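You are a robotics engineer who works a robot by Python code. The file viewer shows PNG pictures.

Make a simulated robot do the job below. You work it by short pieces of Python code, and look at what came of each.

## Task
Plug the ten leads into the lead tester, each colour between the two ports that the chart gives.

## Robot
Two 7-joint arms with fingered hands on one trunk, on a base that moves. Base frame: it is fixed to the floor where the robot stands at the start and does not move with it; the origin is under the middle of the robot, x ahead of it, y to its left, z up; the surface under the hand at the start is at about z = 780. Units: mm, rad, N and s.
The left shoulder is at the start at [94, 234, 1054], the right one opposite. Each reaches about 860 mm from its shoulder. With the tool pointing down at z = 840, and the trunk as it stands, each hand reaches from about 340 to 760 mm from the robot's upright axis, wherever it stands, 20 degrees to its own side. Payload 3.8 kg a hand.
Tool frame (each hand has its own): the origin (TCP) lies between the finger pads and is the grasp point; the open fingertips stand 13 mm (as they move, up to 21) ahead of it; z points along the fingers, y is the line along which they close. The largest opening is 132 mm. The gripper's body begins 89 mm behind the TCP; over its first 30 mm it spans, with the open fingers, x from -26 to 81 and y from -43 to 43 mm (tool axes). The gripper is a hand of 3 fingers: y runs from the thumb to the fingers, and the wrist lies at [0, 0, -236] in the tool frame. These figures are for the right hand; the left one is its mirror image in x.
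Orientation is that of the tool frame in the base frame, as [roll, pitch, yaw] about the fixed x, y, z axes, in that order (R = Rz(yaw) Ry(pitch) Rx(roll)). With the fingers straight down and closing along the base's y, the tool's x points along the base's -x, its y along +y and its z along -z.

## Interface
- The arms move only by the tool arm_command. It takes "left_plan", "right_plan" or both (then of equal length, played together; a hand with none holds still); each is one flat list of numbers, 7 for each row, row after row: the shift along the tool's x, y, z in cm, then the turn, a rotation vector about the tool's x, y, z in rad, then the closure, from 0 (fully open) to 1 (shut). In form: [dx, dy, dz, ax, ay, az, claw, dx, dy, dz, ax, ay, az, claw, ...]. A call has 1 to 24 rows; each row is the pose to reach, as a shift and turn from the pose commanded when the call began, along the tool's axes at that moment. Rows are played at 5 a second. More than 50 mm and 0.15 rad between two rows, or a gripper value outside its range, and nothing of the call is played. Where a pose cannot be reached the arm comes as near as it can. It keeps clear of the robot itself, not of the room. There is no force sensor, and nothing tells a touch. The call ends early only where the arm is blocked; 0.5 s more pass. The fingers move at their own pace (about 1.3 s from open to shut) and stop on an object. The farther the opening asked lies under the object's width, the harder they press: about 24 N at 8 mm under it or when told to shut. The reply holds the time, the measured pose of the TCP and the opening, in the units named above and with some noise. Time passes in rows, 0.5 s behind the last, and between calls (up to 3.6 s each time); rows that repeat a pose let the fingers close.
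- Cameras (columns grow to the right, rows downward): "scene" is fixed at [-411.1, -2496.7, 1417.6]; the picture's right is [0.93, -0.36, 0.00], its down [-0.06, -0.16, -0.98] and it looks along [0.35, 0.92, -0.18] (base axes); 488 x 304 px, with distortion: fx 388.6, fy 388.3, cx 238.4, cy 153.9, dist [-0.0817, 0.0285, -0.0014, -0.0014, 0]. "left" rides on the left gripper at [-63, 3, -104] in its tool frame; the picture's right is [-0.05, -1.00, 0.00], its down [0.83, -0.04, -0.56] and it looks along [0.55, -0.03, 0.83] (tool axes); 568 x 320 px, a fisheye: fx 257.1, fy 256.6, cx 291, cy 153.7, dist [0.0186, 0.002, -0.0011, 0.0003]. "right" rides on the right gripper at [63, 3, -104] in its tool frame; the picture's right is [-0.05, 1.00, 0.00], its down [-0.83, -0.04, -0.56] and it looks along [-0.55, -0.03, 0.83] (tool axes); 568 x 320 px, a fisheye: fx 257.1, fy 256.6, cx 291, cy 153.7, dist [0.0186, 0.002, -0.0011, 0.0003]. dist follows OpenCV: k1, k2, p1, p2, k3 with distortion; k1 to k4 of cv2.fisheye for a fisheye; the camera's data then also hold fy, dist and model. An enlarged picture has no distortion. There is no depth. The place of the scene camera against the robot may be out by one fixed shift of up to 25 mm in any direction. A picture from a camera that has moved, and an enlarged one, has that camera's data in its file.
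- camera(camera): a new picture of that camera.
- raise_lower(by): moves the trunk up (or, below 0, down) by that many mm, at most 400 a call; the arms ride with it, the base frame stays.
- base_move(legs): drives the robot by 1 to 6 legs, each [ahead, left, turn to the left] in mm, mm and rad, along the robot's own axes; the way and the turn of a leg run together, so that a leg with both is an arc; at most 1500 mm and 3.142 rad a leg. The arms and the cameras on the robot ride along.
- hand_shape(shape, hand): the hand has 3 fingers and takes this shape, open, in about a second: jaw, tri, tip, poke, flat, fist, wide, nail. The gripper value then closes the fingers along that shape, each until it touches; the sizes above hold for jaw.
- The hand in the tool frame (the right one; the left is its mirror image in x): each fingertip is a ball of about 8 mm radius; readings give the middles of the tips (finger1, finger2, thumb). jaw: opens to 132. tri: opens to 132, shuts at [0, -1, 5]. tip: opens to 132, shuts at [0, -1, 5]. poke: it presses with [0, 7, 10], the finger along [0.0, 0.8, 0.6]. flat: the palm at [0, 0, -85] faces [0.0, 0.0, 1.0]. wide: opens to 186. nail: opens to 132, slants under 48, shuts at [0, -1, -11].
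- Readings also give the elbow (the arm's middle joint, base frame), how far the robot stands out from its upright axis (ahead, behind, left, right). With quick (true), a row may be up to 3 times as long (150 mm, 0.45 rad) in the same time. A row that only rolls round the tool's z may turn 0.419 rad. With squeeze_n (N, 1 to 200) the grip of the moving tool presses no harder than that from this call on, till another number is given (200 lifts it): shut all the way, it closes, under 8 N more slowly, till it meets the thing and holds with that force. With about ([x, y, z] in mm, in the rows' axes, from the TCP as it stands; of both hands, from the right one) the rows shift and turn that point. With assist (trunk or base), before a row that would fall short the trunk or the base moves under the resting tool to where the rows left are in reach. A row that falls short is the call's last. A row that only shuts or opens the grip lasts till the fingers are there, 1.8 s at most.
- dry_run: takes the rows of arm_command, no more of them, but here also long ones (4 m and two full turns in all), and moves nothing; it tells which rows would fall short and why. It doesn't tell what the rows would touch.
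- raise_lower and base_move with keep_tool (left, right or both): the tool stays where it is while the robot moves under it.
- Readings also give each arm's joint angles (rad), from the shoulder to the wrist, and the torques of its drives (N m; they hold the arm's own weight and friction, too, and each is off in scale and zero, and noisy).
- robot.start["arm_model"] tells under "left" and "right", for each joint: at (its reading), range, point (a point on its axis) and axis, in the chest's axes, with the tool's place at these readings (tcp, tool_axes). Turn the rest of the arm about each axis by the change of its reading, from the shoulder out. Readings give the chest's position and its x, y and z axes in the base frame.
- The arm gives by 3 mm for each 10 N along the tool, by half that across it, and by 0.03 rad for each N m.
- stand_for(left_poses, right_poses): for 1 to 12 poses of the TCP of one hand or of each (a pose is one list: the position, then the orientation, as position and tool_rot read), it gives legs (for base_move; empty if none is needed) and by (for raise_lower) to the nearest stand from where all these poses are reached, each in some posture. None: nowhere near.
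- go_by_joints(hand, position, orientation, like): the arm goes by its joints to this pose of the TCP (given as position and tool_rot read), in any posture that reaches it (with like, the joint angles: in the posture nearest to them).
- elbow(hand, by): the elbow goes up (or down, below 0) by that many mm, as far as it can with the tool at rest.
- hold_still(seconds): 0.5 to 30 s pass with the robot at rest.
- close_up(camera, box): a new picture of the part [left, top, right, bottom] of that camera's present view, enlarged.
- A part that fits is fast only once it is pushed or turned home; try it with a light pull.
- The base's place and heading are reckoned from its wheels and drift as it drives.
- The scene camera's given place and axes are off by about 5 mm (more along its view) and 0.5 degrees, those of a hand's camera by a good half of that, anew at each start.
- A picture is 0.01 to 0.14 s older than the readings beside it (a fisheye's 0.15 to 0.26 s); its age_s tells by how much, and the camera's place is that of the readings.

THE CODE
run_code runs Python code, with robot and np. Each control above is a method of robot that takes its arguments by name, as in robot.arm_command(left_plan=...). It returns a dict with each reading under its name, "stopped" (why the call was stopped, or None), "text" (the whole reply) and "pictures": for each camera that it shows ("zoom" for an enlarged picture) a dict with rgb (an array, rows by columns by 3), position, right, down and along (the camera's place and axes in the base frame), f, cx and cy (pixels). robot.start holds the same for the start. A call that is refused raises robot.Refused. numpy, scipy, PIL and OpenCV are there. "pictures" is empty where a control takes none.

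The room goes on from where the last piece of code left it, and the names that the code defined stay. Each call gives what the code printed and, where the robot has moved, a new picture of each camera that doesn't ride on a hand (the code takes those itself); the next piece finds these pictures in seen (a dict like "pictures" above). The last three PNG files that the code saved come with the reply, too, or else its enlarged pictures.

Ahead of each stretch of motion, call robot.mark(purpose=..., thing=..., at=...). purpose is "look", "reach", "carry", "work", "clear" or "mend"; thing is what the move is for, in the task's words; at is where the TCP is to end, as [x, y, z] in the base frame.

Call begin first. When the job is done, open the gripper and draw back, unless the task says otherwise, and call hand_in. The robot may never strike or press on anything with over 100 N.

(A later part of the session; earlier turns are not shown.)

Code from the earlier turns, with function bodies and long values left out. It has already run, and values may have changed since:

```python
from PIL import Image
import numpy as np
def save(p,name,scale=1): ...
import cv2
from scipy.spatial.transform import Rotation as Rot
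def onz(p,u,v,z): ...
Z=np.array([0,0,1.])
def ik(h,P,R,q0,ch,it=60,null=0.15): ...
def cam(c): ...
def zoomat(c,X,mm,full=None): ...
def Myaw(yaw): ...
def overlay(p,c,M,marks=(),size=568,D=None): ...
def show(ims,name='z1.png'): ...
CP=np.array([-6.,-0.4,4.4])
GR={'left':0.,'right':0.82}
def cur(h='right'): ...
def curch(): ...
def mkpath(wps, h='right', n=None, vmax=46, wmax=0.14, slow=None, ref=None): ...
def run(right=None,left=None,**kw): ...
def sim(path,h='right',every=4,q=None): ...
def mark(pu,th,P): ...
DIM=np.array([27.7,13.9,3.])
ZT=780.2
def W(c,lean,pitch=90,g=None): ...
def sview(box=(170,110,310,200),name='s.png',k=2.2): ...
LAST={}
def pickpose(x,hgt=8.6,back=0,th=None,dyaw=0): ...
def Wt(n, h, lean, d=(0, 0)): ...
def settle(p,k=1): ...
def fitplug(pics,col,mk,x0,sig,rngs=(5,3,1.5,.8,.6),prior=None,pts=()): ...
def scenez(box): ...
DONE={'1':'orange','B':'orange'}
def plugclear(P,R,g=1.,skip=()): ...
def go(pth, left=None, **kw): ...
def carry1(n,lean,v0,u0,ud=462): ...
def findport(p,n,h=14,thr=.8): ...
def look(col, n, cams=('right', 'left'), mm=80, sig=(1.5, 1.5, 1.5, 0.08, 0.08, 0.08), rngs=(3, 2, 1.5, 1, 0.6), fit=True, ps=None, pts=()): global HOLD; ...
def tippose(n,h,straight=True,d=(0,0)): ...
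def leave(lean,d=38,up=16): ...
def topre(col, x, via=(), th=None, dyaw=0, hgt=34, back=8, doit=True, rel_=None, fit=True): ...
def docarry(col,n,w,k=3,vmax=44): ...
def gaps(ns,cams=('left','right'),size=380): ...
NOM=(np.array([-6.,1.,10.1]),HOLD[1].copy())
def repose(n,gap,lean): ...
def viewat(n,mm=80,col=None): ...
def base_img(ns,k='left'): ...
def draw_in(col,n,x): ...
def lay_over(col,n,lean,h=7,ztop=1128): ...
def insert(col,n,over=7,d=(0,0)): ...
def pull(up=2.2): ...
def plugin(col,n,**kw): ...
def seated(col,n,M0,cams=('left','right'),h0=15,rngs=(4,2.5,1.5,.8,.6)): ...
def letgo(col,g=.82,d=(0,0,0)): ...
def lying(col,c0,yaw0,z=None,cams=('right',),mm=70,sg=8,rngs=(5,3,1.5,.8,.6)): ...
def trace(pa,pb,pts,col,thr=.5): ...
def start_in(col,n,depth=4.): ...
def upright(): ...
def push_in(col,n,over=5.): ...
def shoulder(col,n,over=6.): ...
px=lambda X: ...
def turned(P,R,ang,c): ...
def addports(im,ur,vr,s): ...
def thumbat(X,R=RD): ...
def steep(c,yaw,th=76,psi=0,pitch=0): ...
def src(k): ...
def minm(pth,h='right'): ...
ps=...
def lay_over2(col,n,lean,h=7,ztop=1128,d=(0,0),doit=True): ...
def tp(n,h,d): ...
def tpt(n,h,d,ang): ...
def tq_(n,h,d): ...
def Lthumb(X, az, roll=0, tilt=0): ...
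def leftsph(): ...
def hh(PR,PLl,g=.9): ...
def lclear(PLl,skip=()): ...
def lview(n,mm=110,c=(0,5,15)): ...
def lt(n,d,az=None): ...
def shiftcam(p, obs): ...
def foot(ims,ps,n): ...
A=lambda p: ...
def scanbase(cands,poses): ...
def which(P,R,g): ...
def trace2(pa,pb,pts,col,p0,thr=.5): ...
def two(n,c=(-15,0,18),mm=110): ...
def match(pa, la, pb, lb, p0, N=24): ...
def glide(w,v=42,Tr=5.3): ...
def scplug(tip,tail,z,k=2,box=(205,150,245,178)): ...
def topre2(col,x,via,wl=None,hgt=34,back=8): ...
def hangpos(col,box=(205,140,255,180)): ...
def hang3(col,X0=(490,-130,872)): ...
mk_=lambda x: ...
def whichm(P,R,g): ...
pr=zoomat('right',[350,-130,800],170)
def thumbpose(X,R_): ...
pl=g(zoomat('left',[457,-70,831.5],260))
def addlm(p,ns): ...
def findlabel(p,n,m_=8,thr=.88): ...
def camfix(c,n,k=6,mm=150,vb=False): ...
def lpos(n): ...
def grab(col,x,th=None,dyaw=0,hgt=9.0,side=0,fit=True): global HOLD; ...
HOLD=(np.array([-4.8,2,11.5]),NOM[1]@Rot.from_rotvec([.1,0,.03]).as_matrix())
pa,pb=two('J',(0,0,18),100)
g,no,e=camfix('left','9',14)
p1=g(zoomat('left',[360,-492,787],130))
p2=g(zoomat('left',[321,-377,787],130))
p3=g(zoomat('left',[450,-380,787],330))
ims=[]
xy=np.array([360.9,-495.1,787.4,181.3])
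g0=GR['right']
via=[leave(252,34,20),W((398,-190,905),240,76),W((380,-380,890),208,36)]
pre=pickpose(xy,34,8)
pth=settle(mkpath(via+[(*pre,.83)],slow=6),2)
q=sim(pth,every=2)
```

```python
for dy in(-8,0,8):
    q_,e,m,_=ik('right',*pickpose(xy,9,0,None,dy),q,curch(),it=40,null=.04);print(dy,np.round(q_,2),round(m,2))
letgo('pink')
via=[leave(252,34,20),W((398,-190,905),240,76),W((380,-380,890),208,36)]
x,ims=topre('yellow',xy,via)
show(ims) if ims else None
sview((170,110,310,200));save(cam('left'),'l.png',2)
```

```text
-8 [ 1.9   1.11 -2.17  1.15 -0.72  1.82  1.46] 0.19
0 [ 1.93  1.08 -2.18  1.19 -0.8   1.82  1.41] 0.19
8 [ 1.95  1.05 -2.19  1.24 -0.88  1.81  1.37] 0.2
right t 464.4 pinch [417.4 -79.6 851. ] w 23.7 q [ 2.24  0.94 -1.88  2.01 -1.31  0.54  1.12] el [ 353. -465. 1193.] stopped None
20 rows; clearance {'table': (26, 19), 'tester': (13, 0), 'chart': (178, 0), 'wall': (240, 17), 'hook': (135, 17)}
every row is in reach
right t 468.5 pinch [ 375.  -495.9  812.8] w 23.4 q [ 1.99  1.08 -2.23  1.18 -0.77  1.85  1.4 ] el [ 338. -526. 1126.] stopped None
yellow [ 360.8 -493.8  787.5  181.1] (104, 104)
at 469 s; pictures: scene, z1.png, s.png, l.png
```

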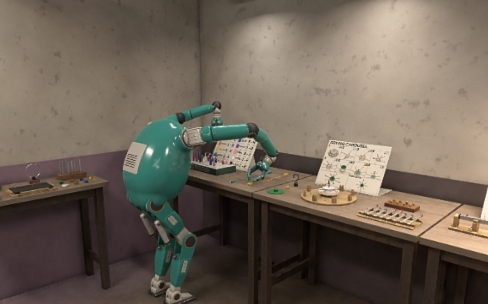

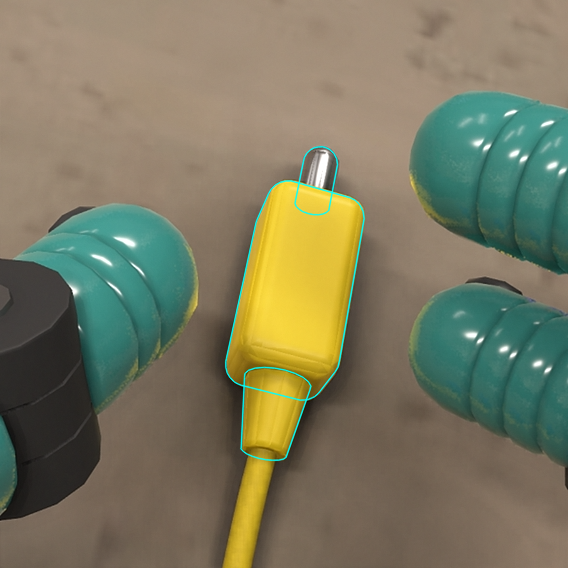

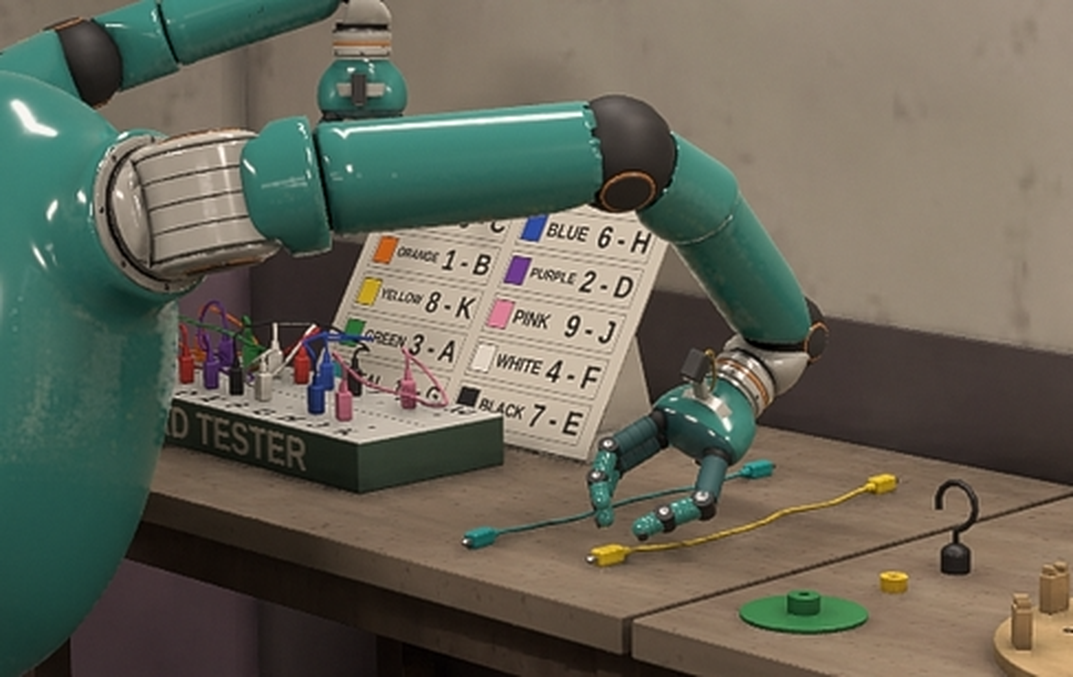

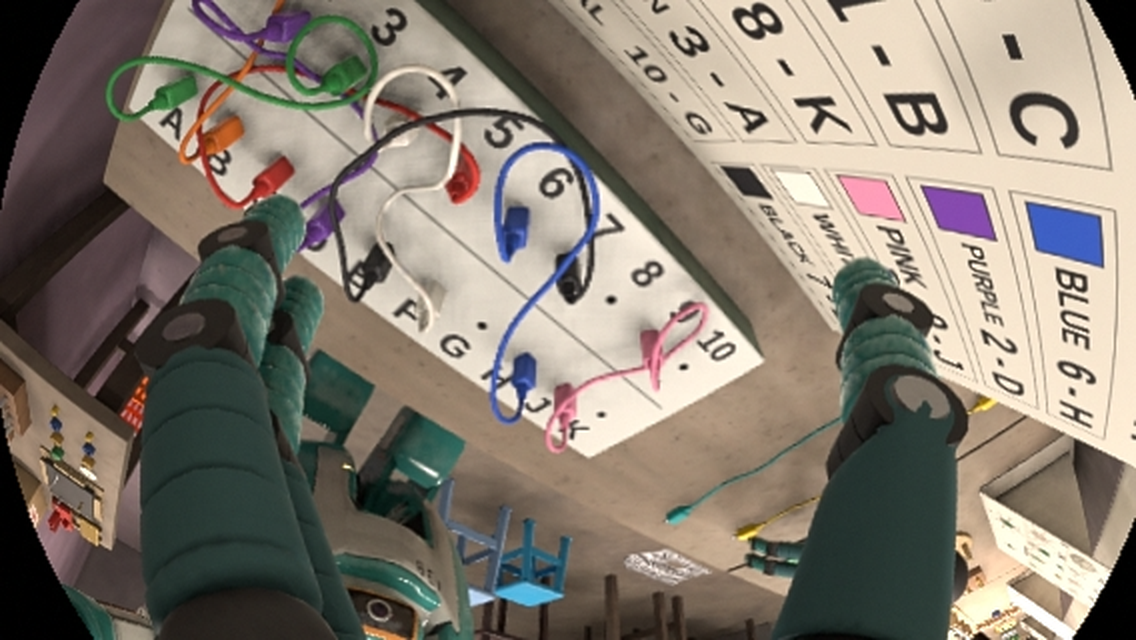

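```python
ims=grab('yellow',x);show(ims);print(LAST['gripok'],np.round(HOLD[0],1))
p=camfix('left','9',14)[0](zoomat('left',[715,-481,787],140));save(p,'l.png',1)
```

```text
right t 469.8 pinch [ 368.4 -493.   790.6] w 19.7 q [ 1.95  1.06 -2.23  1.18 -0.77  1.81  1.4 ] el [ 337. -526. 1115.] stopped None
err [-0.6 -0.7 -1.1]
right t 471.1 pinch [ 366.4 -493.6  789.7] w 12.3 q [ 1.95  1.06 -2.23  1.19 -0.77  1.8   1.4 ] el [ 339. -529. 1112.] stopped None
[[12.1, -1.0, -0.6], [-12.0, 14.0, 4.9], [0.2, -8.3, 0.6]] gap 9.8
yellow shift(a,side,top) [ 0.7  2.5 -0. ] rot deg [-1.6 -0.   5.4] (26, 29)
tips in plug frame (a,side,top): [[-0.4, 9.0, 18.0], [-7.6, -14.3, 2.4], [-6.7, 11.3, 5.7]]
True [-4.5  0.7 10.7]
at 471 s; pictures: scene, z1.png, l.png
```

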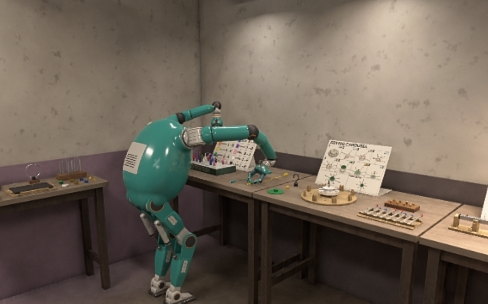

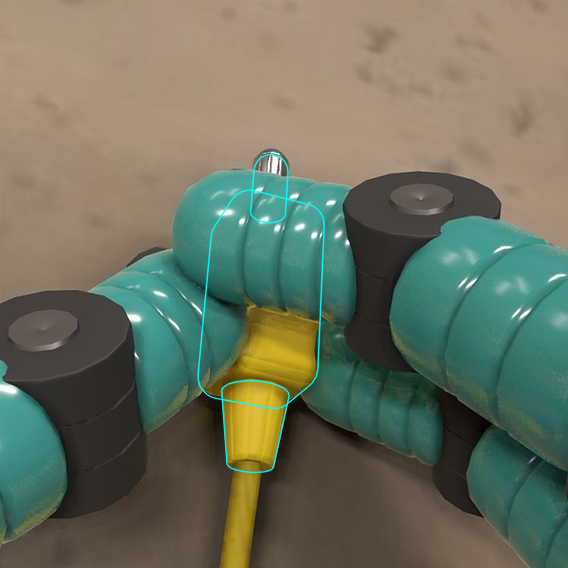

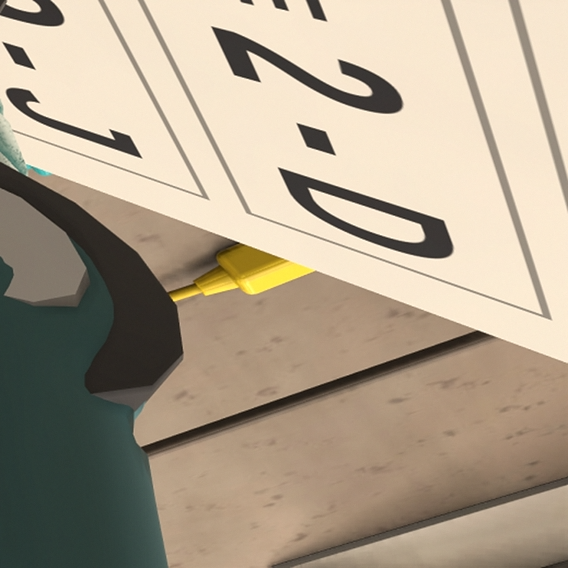

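```python
HOLD=(np.array([-4.8,2,11.5]),NOM[1]@Rot.from_rotvec([.1,0,.03]).as_matrix())
P,R=cur()
w=[(P+Z*20,R),W((400,-497,900),192,25),W((445,-500,1020),215,60),W((462,-500,1075),232,82),W((462,-496,1112),238,88)]
pth=mkpath(w,vmax=40,slow=5);q=sim(pth,every=2)
for c in[(440,-440,1112),(430,-375,1112),(425,-360,1060),(415,-250,980)]:
    q,e,m,_=ik('right',*W(c,240,90),q,curch(),it=40,null=.04);print(c,np.round(q,2),round(e),round(m,2))
print(np.round([p[0][2] for p in pth]))
```

```text
1 [ 2.09  1.19 -2.19  1.34 -0.83  1.82  1.47] e0 m0.19 [ 317. -547. 1158.]
3 [ 2.24  1.34 -2.12  1.54 -0.98  1.75  1.51] e0 m0.26 [ 280. -574. 1196.]
5 [ 2.37  1.49 -2.04  1.68 -1.09  1.72  1.46] e0 m0.29 [ 240. -598. 1217.]
7 [ 2.46  1.62 -1.94  1.76 -1.16  1.7   1.34] e0 m0.31 [ 203. -618. 1222.]
9 [ 2.47  1.73 -1.79  1.8  -1.2   1.66  1.18] e0 m0.35 [ 171. -635. 1215.]
11 [ 2.42  1.84 -1.65  1.8  -1.17  1.57  0.98] e0 m0.44 [ 142. -648. 1204.]
13 [ 2.35  1.9  -1.56  1.73 -1.03  1.49  0.7 ] e0 m0.52 [ 123. -655. 1197.]
15 [ 2.33  1.9  -1.48  1.65 -0.93  1.52  0.57] e0 m0.49 [ 123. -654. 1198.]
16 [ 2.31  1.9  -1.45  1.63 -0.91  1.53  0.55] e0 m0.48 [ 124. -654. 1198.]
17 rows; clearance {'table': (19, 0), 'tester': (282, 0), 'chart': (250, 0), 'wall': (249, 0), 'hook': (137, 0)}
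(440, -440, 1112) [ 2.27  1.93 -1.37  1.83 -0.88  1.44  0.67] 0 0.57
(430, -375, 1112) [ 2.26  1.87 -1.3   1.98 -0.9   1.35  0.88] 0 0.54
(425, -360, 1060) [ 2.16  1.9  -1.33  2.11 -0.96  1.19  0.89] 0 0.4
(415, -250, 980) [ 2.06  1.65 -1.37  2.35 -1.33  0.93  1.36] 0 0.16
[ 817.  848.  869.  888.  909.  932.  955.  976.  997. 1016. 1033. 1046. 1058. 1074. 1094. 1106. 1113.]
at 471 s; pictures: none, as the robot has not moved
```

```python
mark('carry','yellow lead',Wt('K',-9,245)[0])
w=[(P+Z*20,R),W((410,-497,900),192,25),W((455,-500,1020),215,60),W((470,-502,1075),232,82),W((470,-500,1115),238,88)]
pth=settle(mkpath(w,vmax=42,slow=4),1);go(pth)
import time
ims=[]
for i in range(3):
    p=scenez((235,130,285,190));ims.append(cv2.resize(p['rgb'],None,fx=1.2,fy=1.2))
show(ims)
```

```text
right t 474.9 pinch [ 468.3 -498.4 1116.6] w 5.9 q [ 2.66  1.88 -1.84  1.6  -0.92  1.52  0.52] el [ 124. -651. 1210.] stopped None
at 475 s; pictures: scene, z1.png
```

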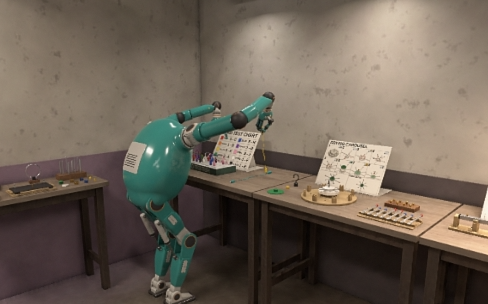

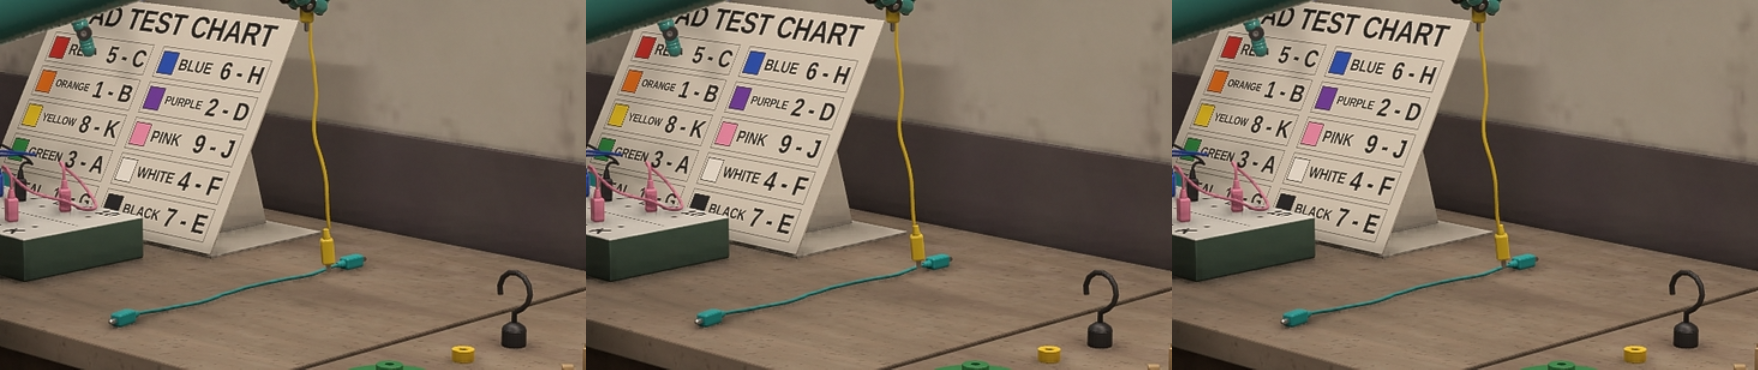

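```python
def ymask(rgb):
    h=cv2.cvtColor(rgb,cv2.COLOR_RGB2HSV);return ((h[...,0]>17)&(h[...,0]<32)&(h[...,1]>150)&(h[...,2]>80)).astype(np.uint8)
def blob(p,k,mf=ymask):
    m=cv2.morphologyEx(mf(p['rgb']),cv2.MORPH_OPEN,np.ones((k,k),np.uint8));n,l,s,c=cv2.connectedComponentsWithStats(m)
    if n<2: return None
    i=1+s[1:,4].argmax();return c[i]
def ray(p,uv):
    d=p['along']+p['right']*(uv[0]-p['cx'])/p['f']+p['down']*(uv[1]-p['cy'])/p['f'];return p['position'],d/np.linalg.norm(d)
def tri2(rs):
    A=sum(np.eye(3)-np.outer(d,d) for o,d in rs);b=sum((np.eye(3)-np.outer(d,d))@o for o,d in rs);return np.linalg.solve(A,b)
P,R=cur();c=P+R@CP
ps=zoomat('scene',c+[20,35,-270],200);pr=zoomat('right',c+[20,35,-270],200);pl=zoomat('left',c+[20,35,-270],200)
show([ps['rgb'],pr['rgb'],pl['rgb']] if ps['rgb'].shape==pr['rgb'].shape else [cv2.resize(ps['rgb'],(568,568)),pr['rgb'],pl['rgb']])
```

```text
Traceback (most recent call last):
  File "code269", line 12, in <module>
    ps=zoomat('scene',c+[20,35,-270],200);pr=zoomat('right',c+[20,35,-270],200);pl=zoomat('left',c+[20,35,-270],200)
  File "code18", line 19, in zoomat
    full=full or cam(c);X=np.array(X,float);uv=proj(full,X);d=np.linalg.norm(X-full['position']);h=max(mm/2/d*257,10)
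                 ~~~^^^
  File "code18", line 17, in cam
    def cam(c): return fix(robot.camera(camera=c)['pictures'][c],c)
                       ~~~^^^^^^^^^^^^^^^^^^^^^^^^^^^^^^^^^^^^^^^^^
  File "code18", line 11, in fix
    cal=CAL[cam] if cal is None else cal
        ~~~^^^^^
KeyError: 'scene'
at 479 s; pictures: none, as the robot has not moved
```

```python
pr=zoomat('right',c+[20,35,-270],200);pl=zoomat('left',c+[20,35,-270],200)
show([pr['rgb'],pl['rgb']])
for i in range(8):
    ps=scenez((245,152,281,180));ps['position']=ps['position']+[1.6,-1.3,3.15];b=blob(ps,13)
    pr=zoomat('right',c+[20,35,-270],200);b2=blob(pr,13)
    if b is not None and b2 is not None: print(np.round(b),np.round(b2),np.round(tri2([ray(ps,b),ray(pr,b2)])-c))
save(ps,'s.png',1)
```

```text
[233. 221.] [241.  74.] [  33.   32. -276.]
[233. 221.] [241.  74.] [  33.   32. -276.]
[233. 221.] [241.  74.] [  33.   32. -276.]
[233. 221.] [241.  74.] [  33.   32. -276.]
[233. 221.] [241.  74.] [  33.   32. -276.]
[233. 221.] [241.  74.] [  33.   32. -277.]
[233. 221.] [241.  74.] [  33.   32. -277.]
[233. 221.] [241.  74.] [  33.   32. -277.]
at 479 s; pictures: z1.png, s.png
```

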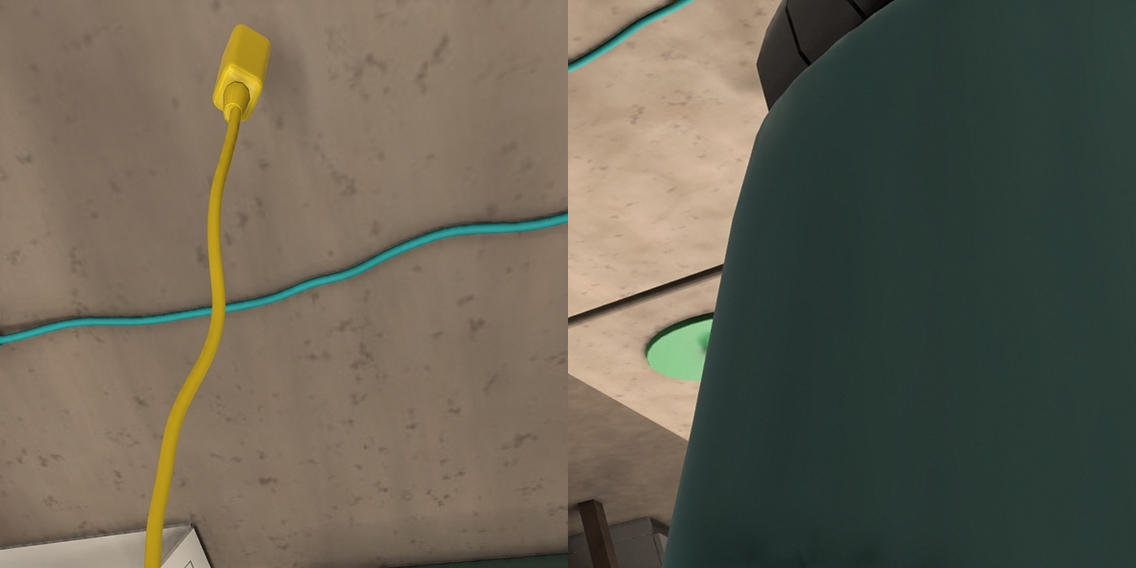

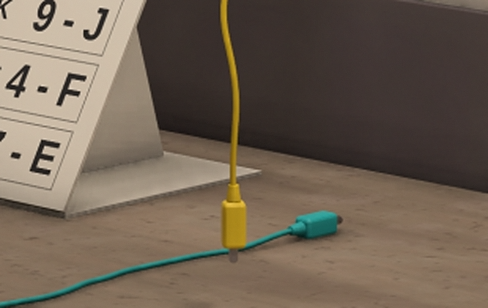

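```python
mark('carry','yellow lead',Wt('K',-9,245)[0])
p1=glide([W((440,-440,1112),238,88),W((410,-382,1100),238,88)]);print(len(p1));run(p1)
s1=scenez((225,145,275,188))
w=[W((410,-376,1078),238,88),W((410,-338,1046),239,89),W((410,-268,1000),242,90),W((411,-185,945),245,90),W((414,-132,900),246,90),Wt('K',14,246)]
pth=settle(mkpath(w,vmax=34,slow=3),2);sim(pth,every=4);go(pth)
pa,pb=two('K',(0,0,18),100)
ims=look('yellow','K',ps=[pa,pb],sig=(2,2,2,.1,.1,.1));show(foot(ims,(pa,pb),'K'))
s2=scenez((205,145,265,188));save(np.hstack([cv2.resize(s1['rgb'],(700,600)),cv2.resize(s2['rgb'],(837,600))]),'s.png',1) if False else None
Image.fromarray(np.hstack([cv2.resize(s1['rgb'],(700,600)),cv2.resize(s2['rgb'],(837,600))])).save('s.png');save(cam('left'),'l.png',2)
```

```text
11
right t 481.2 pinch [ 410.6 -383.  1098.1] w 5.7 q [ 2.65  1.93 -1.72  2.06 -0.95  1.35  0.92] el [ 115. -655. 1206.] stopped None
3 [ 2.36  1.81 -1.62  2.28 -1.1   1.02  1.09] e0 m0.23 [ 148. -646. 1208.]
7 [ 2.2   1.46 -1.61  2.34 -1.47  0.79  1.47] e0 m0.17 [ 251. -594. 1207.]
11 [ 2.06  1.17 -1.62  2.23 -1.71  0.72  1.59] e0 m0.28 [ 321. -535. 1171.]
15 [ 2.    1.15 -1.59  2.15 -1.54  0.71  1.29] e0 m0.36 [ 325. -535. 1156.]
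16 rows; clearance {'table': (76, 13), 'tester': (25, 13), 'chart': (186, 15), 'wall': (396, 15), 'hook': (312, 15)}
right t 485.7 pinch [ 419.2 -122.1  876.4] w 5.5 q [ 2.24  1.13 -1.86  2.16 -1.46  0.55  1.29] el [ 324. -520. 1196.] stopped None
Traceback (most recent call last):
  File "code271", line 6, in <module>
    pa,pb=two('K',(0,0,18),100)
          ~~~^^^^^^^^^^^^^^^^^^
  File "code182", line 4, in two
    g,no,e=camfix('right',n,8);p0_=zoomat('right',port(n)+c,mm);pa=g(p0_);P,R=cur();X=P+R@HOLD[0];A=lambda p:np.stack([p['right'],p['down'],p['along']],1)
           ~~~~~~^^^^^^^^^^^^^
  File "code246", line 31, in camfix
    r0=f(x);J=np.stack([f(x+e)-r0 for e in np.eye(6)*sg*1e-3],1)*1e3;w=np.repeat(1/(1+(r0.reshape(-1,3)**2).sum(1)/(9*(4**max(0,4-it)))),3)
  File "code246", line 28, in f
    def f(x): return np.concatenate([np.cross(ray(q,*uv),X-q['position'])/.1 for p,X,uv in ob for q in[fix(p,c,CAL[c]+x)]])
                                              ~~~^^^^^^^
TypeError: ray() takes 2 positional arguments but 3 were given
at 486 s; pictures: scene, 2574_zoom.png, 2579_zoom.png, 2580_zoom.png
```

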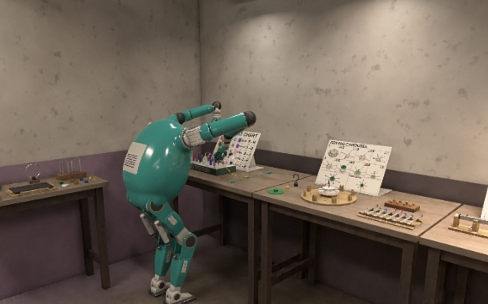

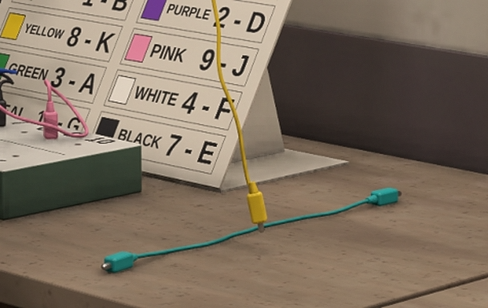

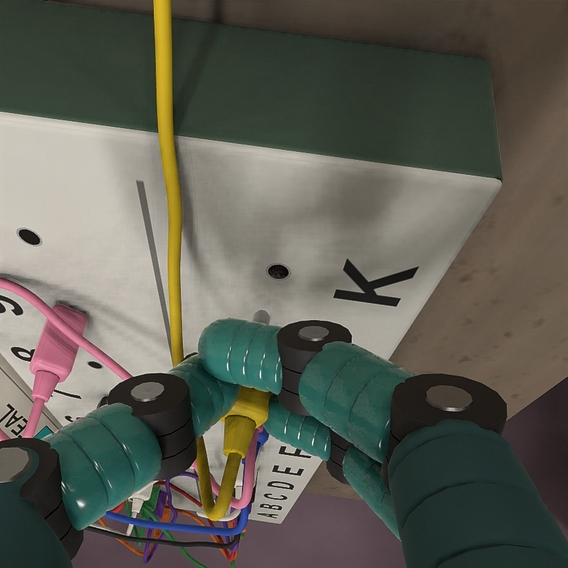

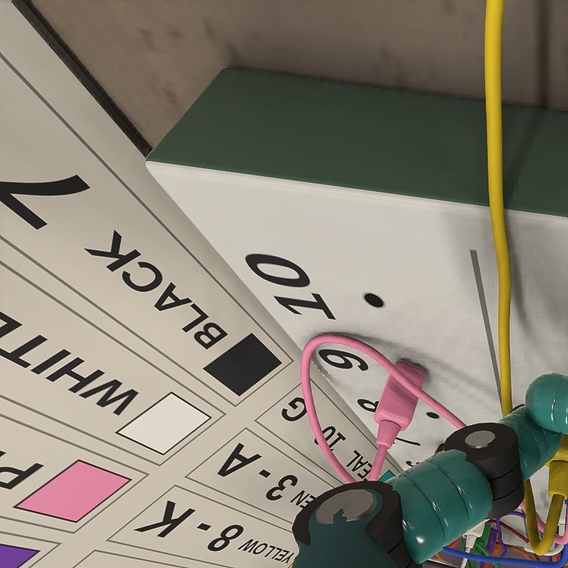

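```python
import linecache
yblob=blob;ray2=ray
def restore(k,name):
    L=linecache.getlines(k);i=[j for j,l in enumerate(L) if l.startswith('def %s('%name)][0];j=i+1
    while j<len(L) and L[j][:1] in' \t': j+=1
    exec(''.join(L[i:j]),globals())
restore('code3','ray');restore('code5','blob')
pa,pb=two('K',(0,0,18),100)
ims=look('yellow','K',ps=[pa,pb],sig=(2,2,2,.1,.1,.1));show(foot(ims,(pa,pb),'K'))
save(scenez((205,145,265,188)),'s.png',2);save(cam('left'),'l.png',2)
```

```text
ports seen 6 8 dlt [ 2.2 -0.3  0.2]
yellow K loc [] d [ 0.9 -0.8 -2.5] [-1.3 -0.4 -2.6] (88, 98) tip-port [ 2.9  2.8 13.9] tilt [-2.4  1. ] hold [-6.5  1.6 13.6] [0.5  0.2  0.84]
t face 247.05102891866136
at 486 s; pictures: z1.png, s.png, l.png
```

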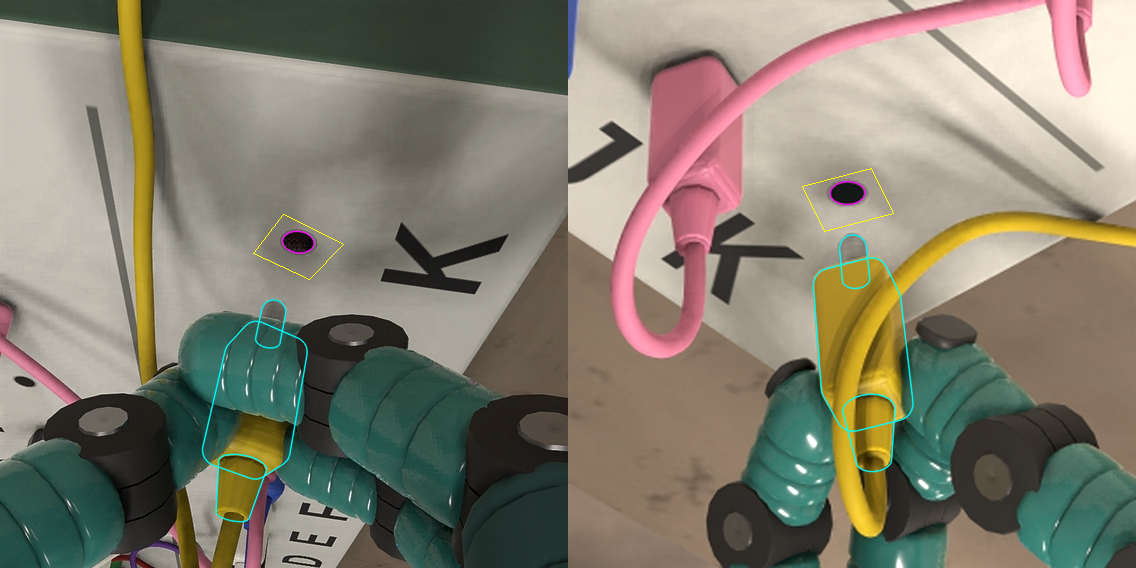

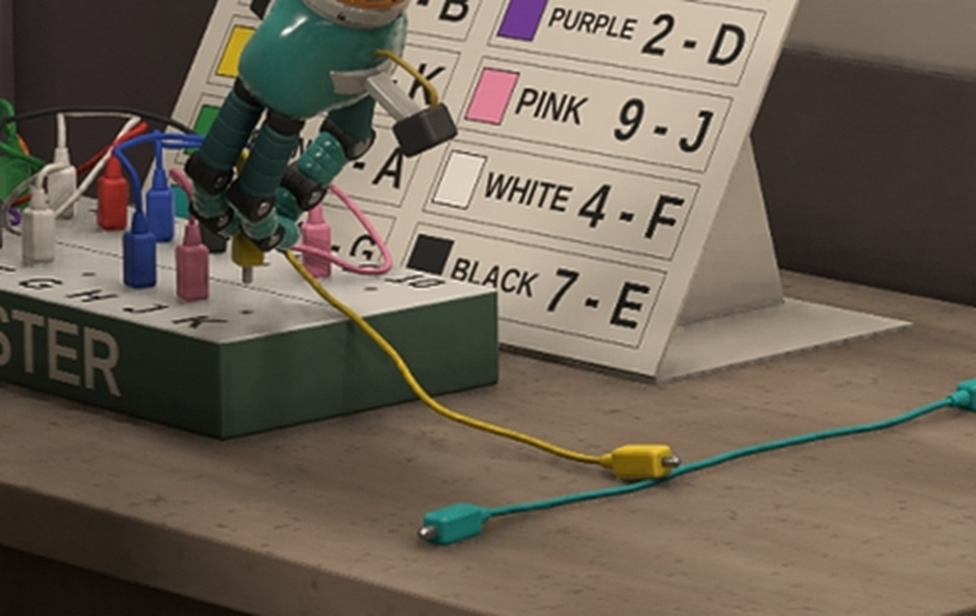

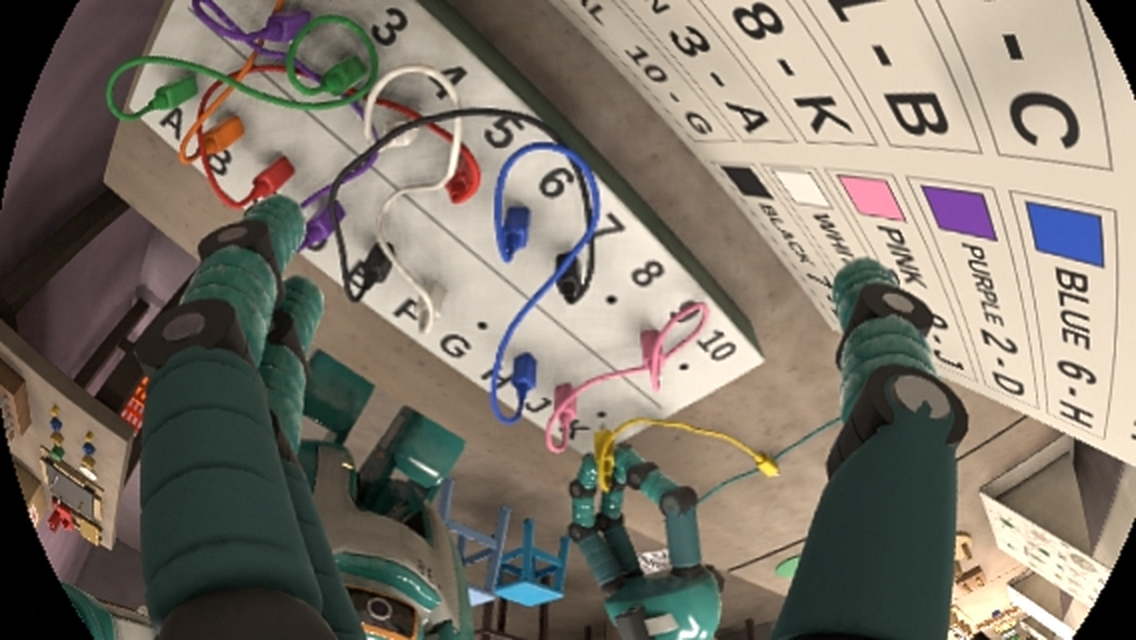

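```python
ims=start_in('yellow','K',depth=4.5);show(ims)
```

```text
right t 487.4 pinch [ 414.7 -123.4  859.5] w 5.4 q [ 2.24  1.12 -1.91  2.2  -1.65  0.5   1.43] el [ 330. -511. 1199.] stopped None
start: lag [-0.3  0.9  1.3] F [0.7 0.2 4.2]
yellow K [(7, [-0.8, 0.2, 1.0]), (4, [1.3, -0.6, -0.7])] gap 6.50 off [0. 0.] tilt [1.5 2.2] (86, 96)
tips in plug frame (a,side,top): [[-3.2, 12.6, 17.3], [-7.4, -13.0, 4.5], [-7.2, 11.6, 3.3]]
at 487 s; pictures: scene, z1.png
```

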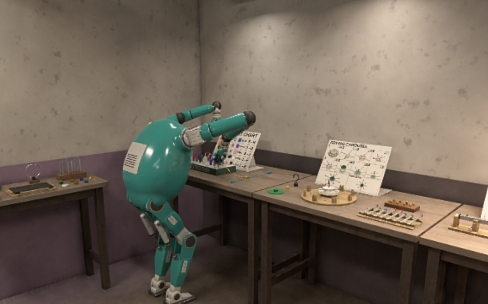

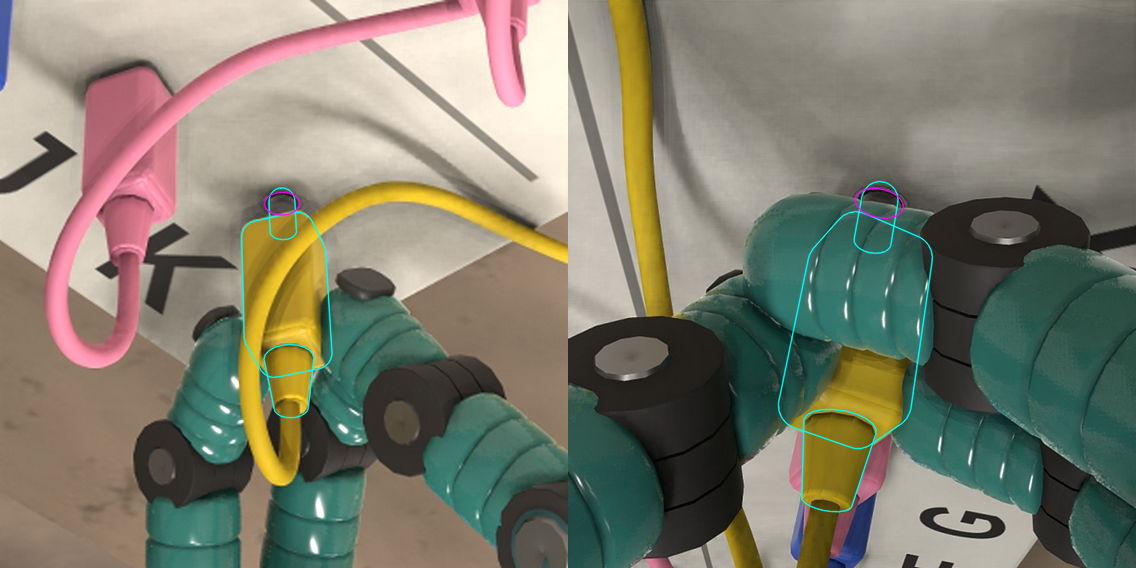

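```python
ims=push_in('yellow','K',over=6.5);show(ims)
g=camfix('left','9',14)[0];p=g(zoomat('left',[470,-345,787],110))
x2,q=fitplug([p],'yellow',lambda x:(x[:3],Myaw(x[3]),DIM),np.array([465,-345,787.4,280.]),np.array([12,12,.5,12]),(10,8,5,3,1.5,.8));print(np.round(x2,1),q)
Image.fromarray(overlay(p,x2[:3],Myaw(x2[3]))).save('l.png')
```

```text
e [0.7 1.1 0. ] off [ 0.4 -0.6 -1.2]
right t 488.9 pinch [ 414.8 -123.   852.1] w 5.5 q [ 2.22  1.1  -1.91  2.19 -1.68  0.5   1.44] el [ 331. -514. 1194.] stopped None
F [ 0.1 -2.4 13.3]
yellow K [(7, [-1.2, 0.1, 1.2]), (4, [0.6, -0.1, 0.0])] gap -0.18 off [0.1 0.1] tilt [0.6 0.4] (82, 96)
tips in plug frame (a,side,top): [[-2.6, 11.3, 17.9], [-7.6, -13.2, 5.5], [-7.1, 10.5, 3.9]]
[ 458.5 -359.7  787.8  272.1] (50, 90)
at 489 s; pictures: scene, z1.png, l.png
```

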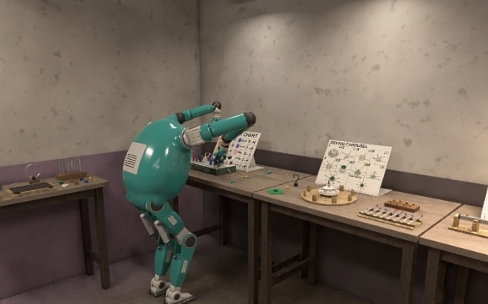

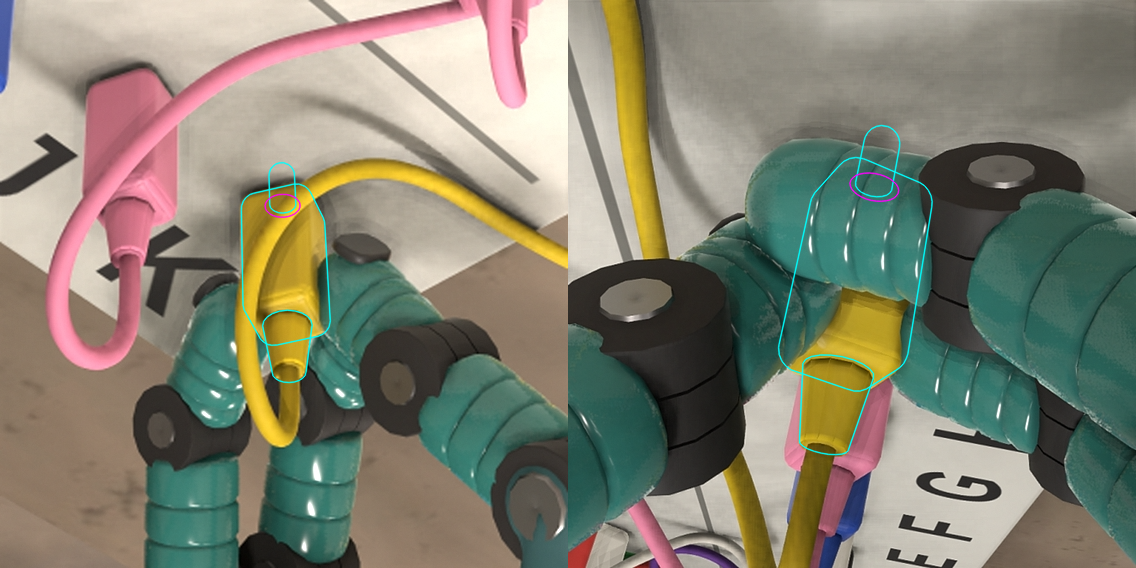

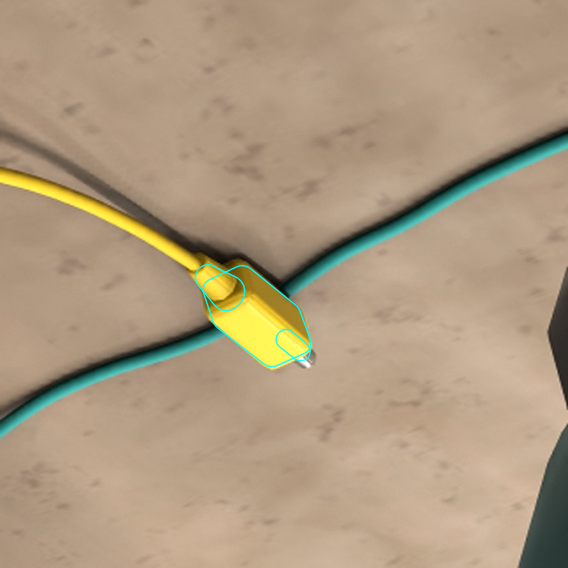

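```python
DONE['K']='yellow'
pL=g(zoomat('left',[458,-358,789],70));pS=scenez((236,170,252,180));pS['position']=pS['position']+[1.6,-1.3,3.15]
def Mp(yaw,pit,roll=0): return Myaw(yaw)@Rot.from_rotvec([0,-np.radians(pit),0]).as_matrix()@Rot.from_rotvec([np.radians(roll),0,0]).as_matrix()
def mkp(x):
    M=Mp(x[2],x[3],x[4]);z=ZT+abs(M[2,0])*DIM[0]/2*.9+abs(M[2,2])*DIM[1]/2+x[5];return np.array([x[0],x[1],z]),M,DIM
xx,q=fitplug([pL],'yellow',mkp,np.array([458.5,-358,272,7,0,0]),np.array([6,6,8,4,3,.3]),(5,3,1.5,.8));print(np.round(xx,1),q,np.round(mkp(xx)[1],2))
show([overlay(pL,*mkp(xx)[:2]),cv2.resize(pS['rgb'],(900,568))])
x2=np.array([xx[0],xx[1],788.4,xx[2]])
for th in(33,29,26):
    P_,R_=pickpose(x2,9,0,np.radians(th));q_,e,m,pts=ik('right',P_,R_,np.array([2.16,.3,-2.26,1.16,-1.41,1.69,.8]),curch(),it=60,null=.04)
    print(th,whichm(P_,R_,.85),plugclear(P_,R_,.85),np.round(P_+R_@[0,0,-236]),np.round(q_,2),round(m,2))
```

```text
[ 459.3 -356.3  275.     9.5    2.2    0.1] (87, 97) [[ 0.09  0.99 -0.05]
 [-0.98  0.09  0.16]
 [ 0.17  0.04  0.99]]
33 (np.float64(35.7), 42, np.float64(2.0)) (25, 'K') [ 443. -151.  926.] [ 2.18  0.53 -2.18  1.66 -1.56  1.71  1.07] 0.3
29 (np.float64(22.5), 42, np.float64(2.0)) (9, 'K') [ 442. -143.  912.] [ 2.17  0.47 -2.21  1.62 -1.54  1.74  1.07] 0.27
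26 (np.float64(12.6), 42, np.float64(2.0)) (-2, 'K') [ 442. -136.  901.] [ 2.17  0.42 -2.24  1.58 -1.53  1.76  1.07] 0.25
at 489 s; pictures: z1.png
```

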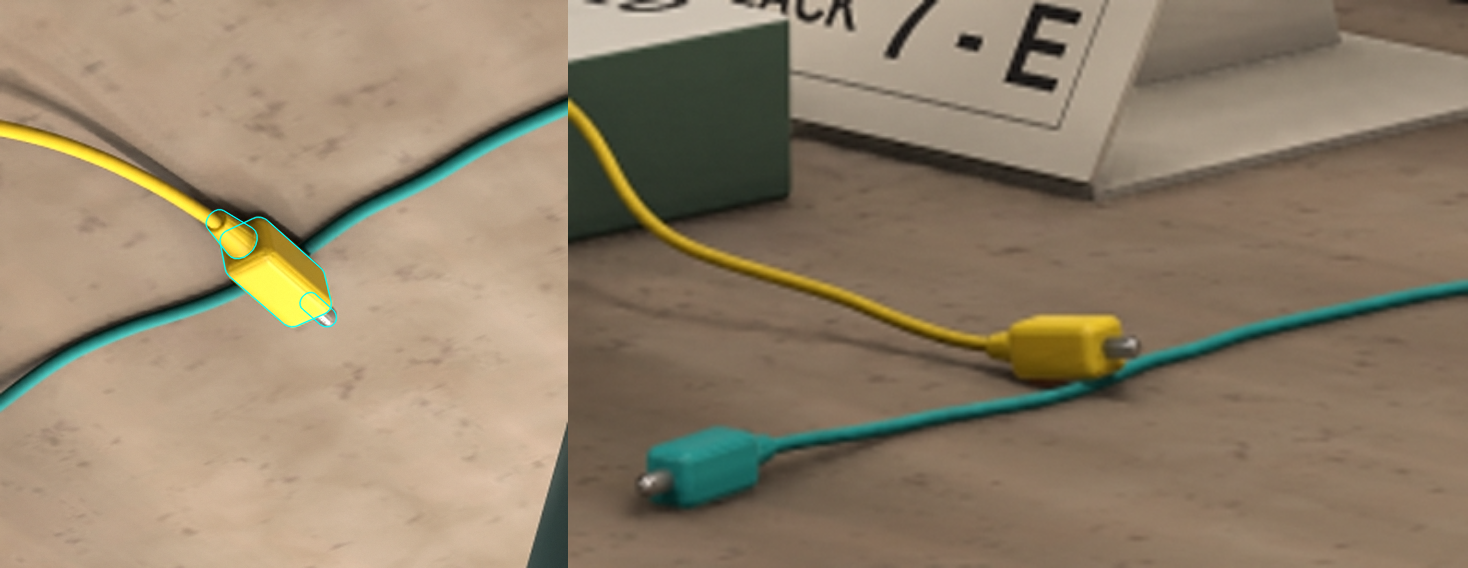

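```python
th_=np.radians(26)
for dy in(-4,-7,-10): P_,R_=pickpose(x2,9,0,th_,dy);print(dy,plugclear(P_,R_,.85),np.round(P_+R_@[0,0,-236]))
letgo('yellow')
via=[leave(246,34,20),W((412,-220,905),252,74),W((440,-305,890),262,34)]
x,ims=topre('yellow',x2,via,th=th_,dyaw=-7)
pr=zoomat('right',x2[:3],70)
xx,q=fitplug([pL,pr],'yellow',mkp,xx,np.array([3,3,5,4,3,.3]),(3,1.5,.8));print(np.round(xx,1),q)
xr,q=fitplug([pr],'yellow',mkp,xx,np.array([3,3,5,1,3,.3]),(3,1.5,.8));print(np.round(xr,1),q)
show([overlay(pr,*mkp(xr)[:2]),overlay(pL,*mkp(xr)[:2])])
sview((170,110,310,200));save(cam('left'),'l.png',2)
```

```text
-4 (7, 'K') [ 456. -136.  901.]
-7 (16, 'K') [ 468. -136.  901.]
-10 (23, '9') [ 479. -137.  901.]
right t 490.8 pinch [ 415.6 -123.4  851.8] w 22.8 q [ 2.22  1.1  -1.91  2.19 -1.68  0.51  1.45] el [ 333. -512. 1191.] stopped None
17 rows; clearance {'table': (27, 16), 'tester': (11, 0), 'chart': (123, 16), 'wall': (344, 16), 'hook': (321, 14)}
every row is in reach
right t 494.3 pinch [ 458.2 -342.9  816.1] w 22.6 q [ 2.23  0.39 -2.29  1.5  -1.36  1.76  1.04] el [ 382. -302. 1154.] stopped None
yellow [ 458.6 -355.7  788.8  273.6] (84, 103)
[ 458.5 -356.6  274.7    7.4    4.    -0.5] (141, 195)
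[ 458.5 -356.   274.9    8.1    3.4   -0.3] (102, 104)
at 494 s; pictures: scene, z1.png, s.png, l.png
```

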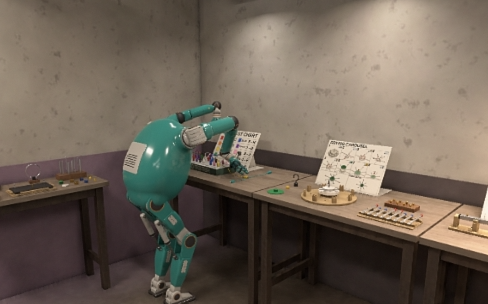

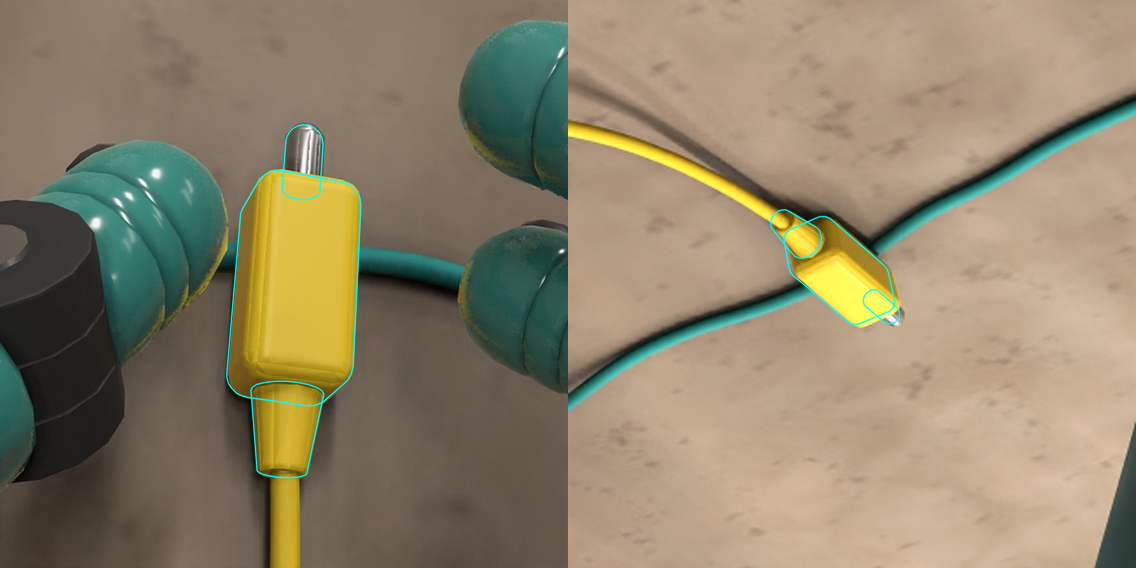

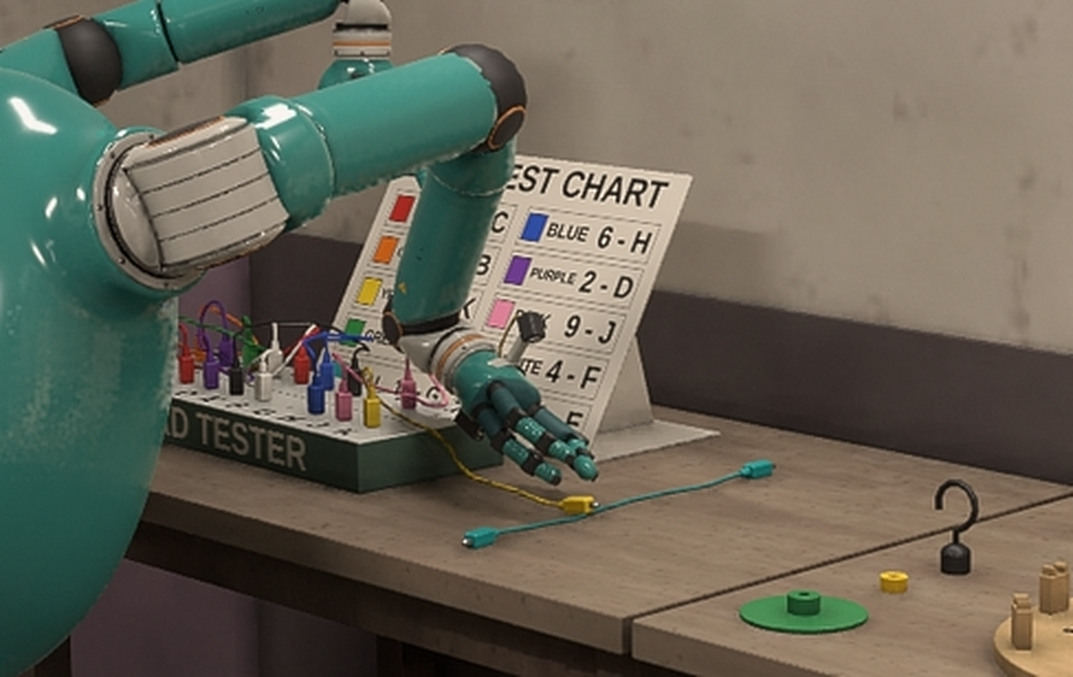

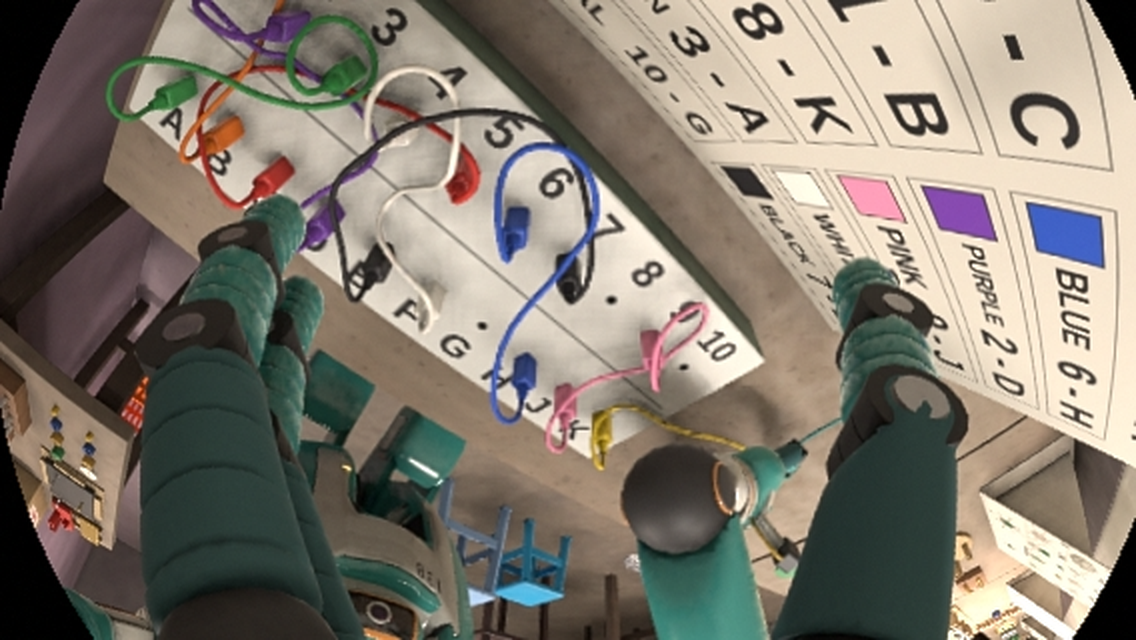

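```python
print(np.round(onz(pr,400,259,ZT+2)),np.round(onz(pr,228,256,ZT+2)))
x2=np.array([458.5,-356.0,788.2,274.9])
ims=grab('yellow',x2,th=th_,dyaw=-6);show(ims);print(LAST['gripok'],np.round(HOLD[0],1));save(cam('right'),'r.png',2)
```

```text
[ 443. -368.  782.] [ 467. -362.  782.]
right t 495.8 pinch [ 459.6 -348.3  791.8] w 19.8 q [ 2.19  0.38 -2.31  1.49 -1.4   1.72  1.06] el [ 384. -302. 1136.] stopped None
err [-1.7 -0.7 -1.6]
right t 497.6 pinch [ 457.6 -348.7  790.3] w 8.7 q [ 2.18  0.38 -2.31  1.5  -1.4   1.72  1.06] el [ 384. -302. 1138.] stopped None
[[12.0, 0.0, 0.1], [-11.7, 13.8, 5.4], [-0.3, -8.5, 1.8]] gap 9.3
yellow shift(a,side,top) [-0.6 -0.5  0.1] rot deg [ 6.  -0.5 -2. ] (29, 30)
tips in plug frame (a,side,top): [[-2.8, 12.7, 16.8], [-7.1, -11.6, 3.8], [-7.4, 13.7, 2.5]]
True [-5.8  2.6 11.6]
at 498 s; pictures: scene, z1.png, r.png
```

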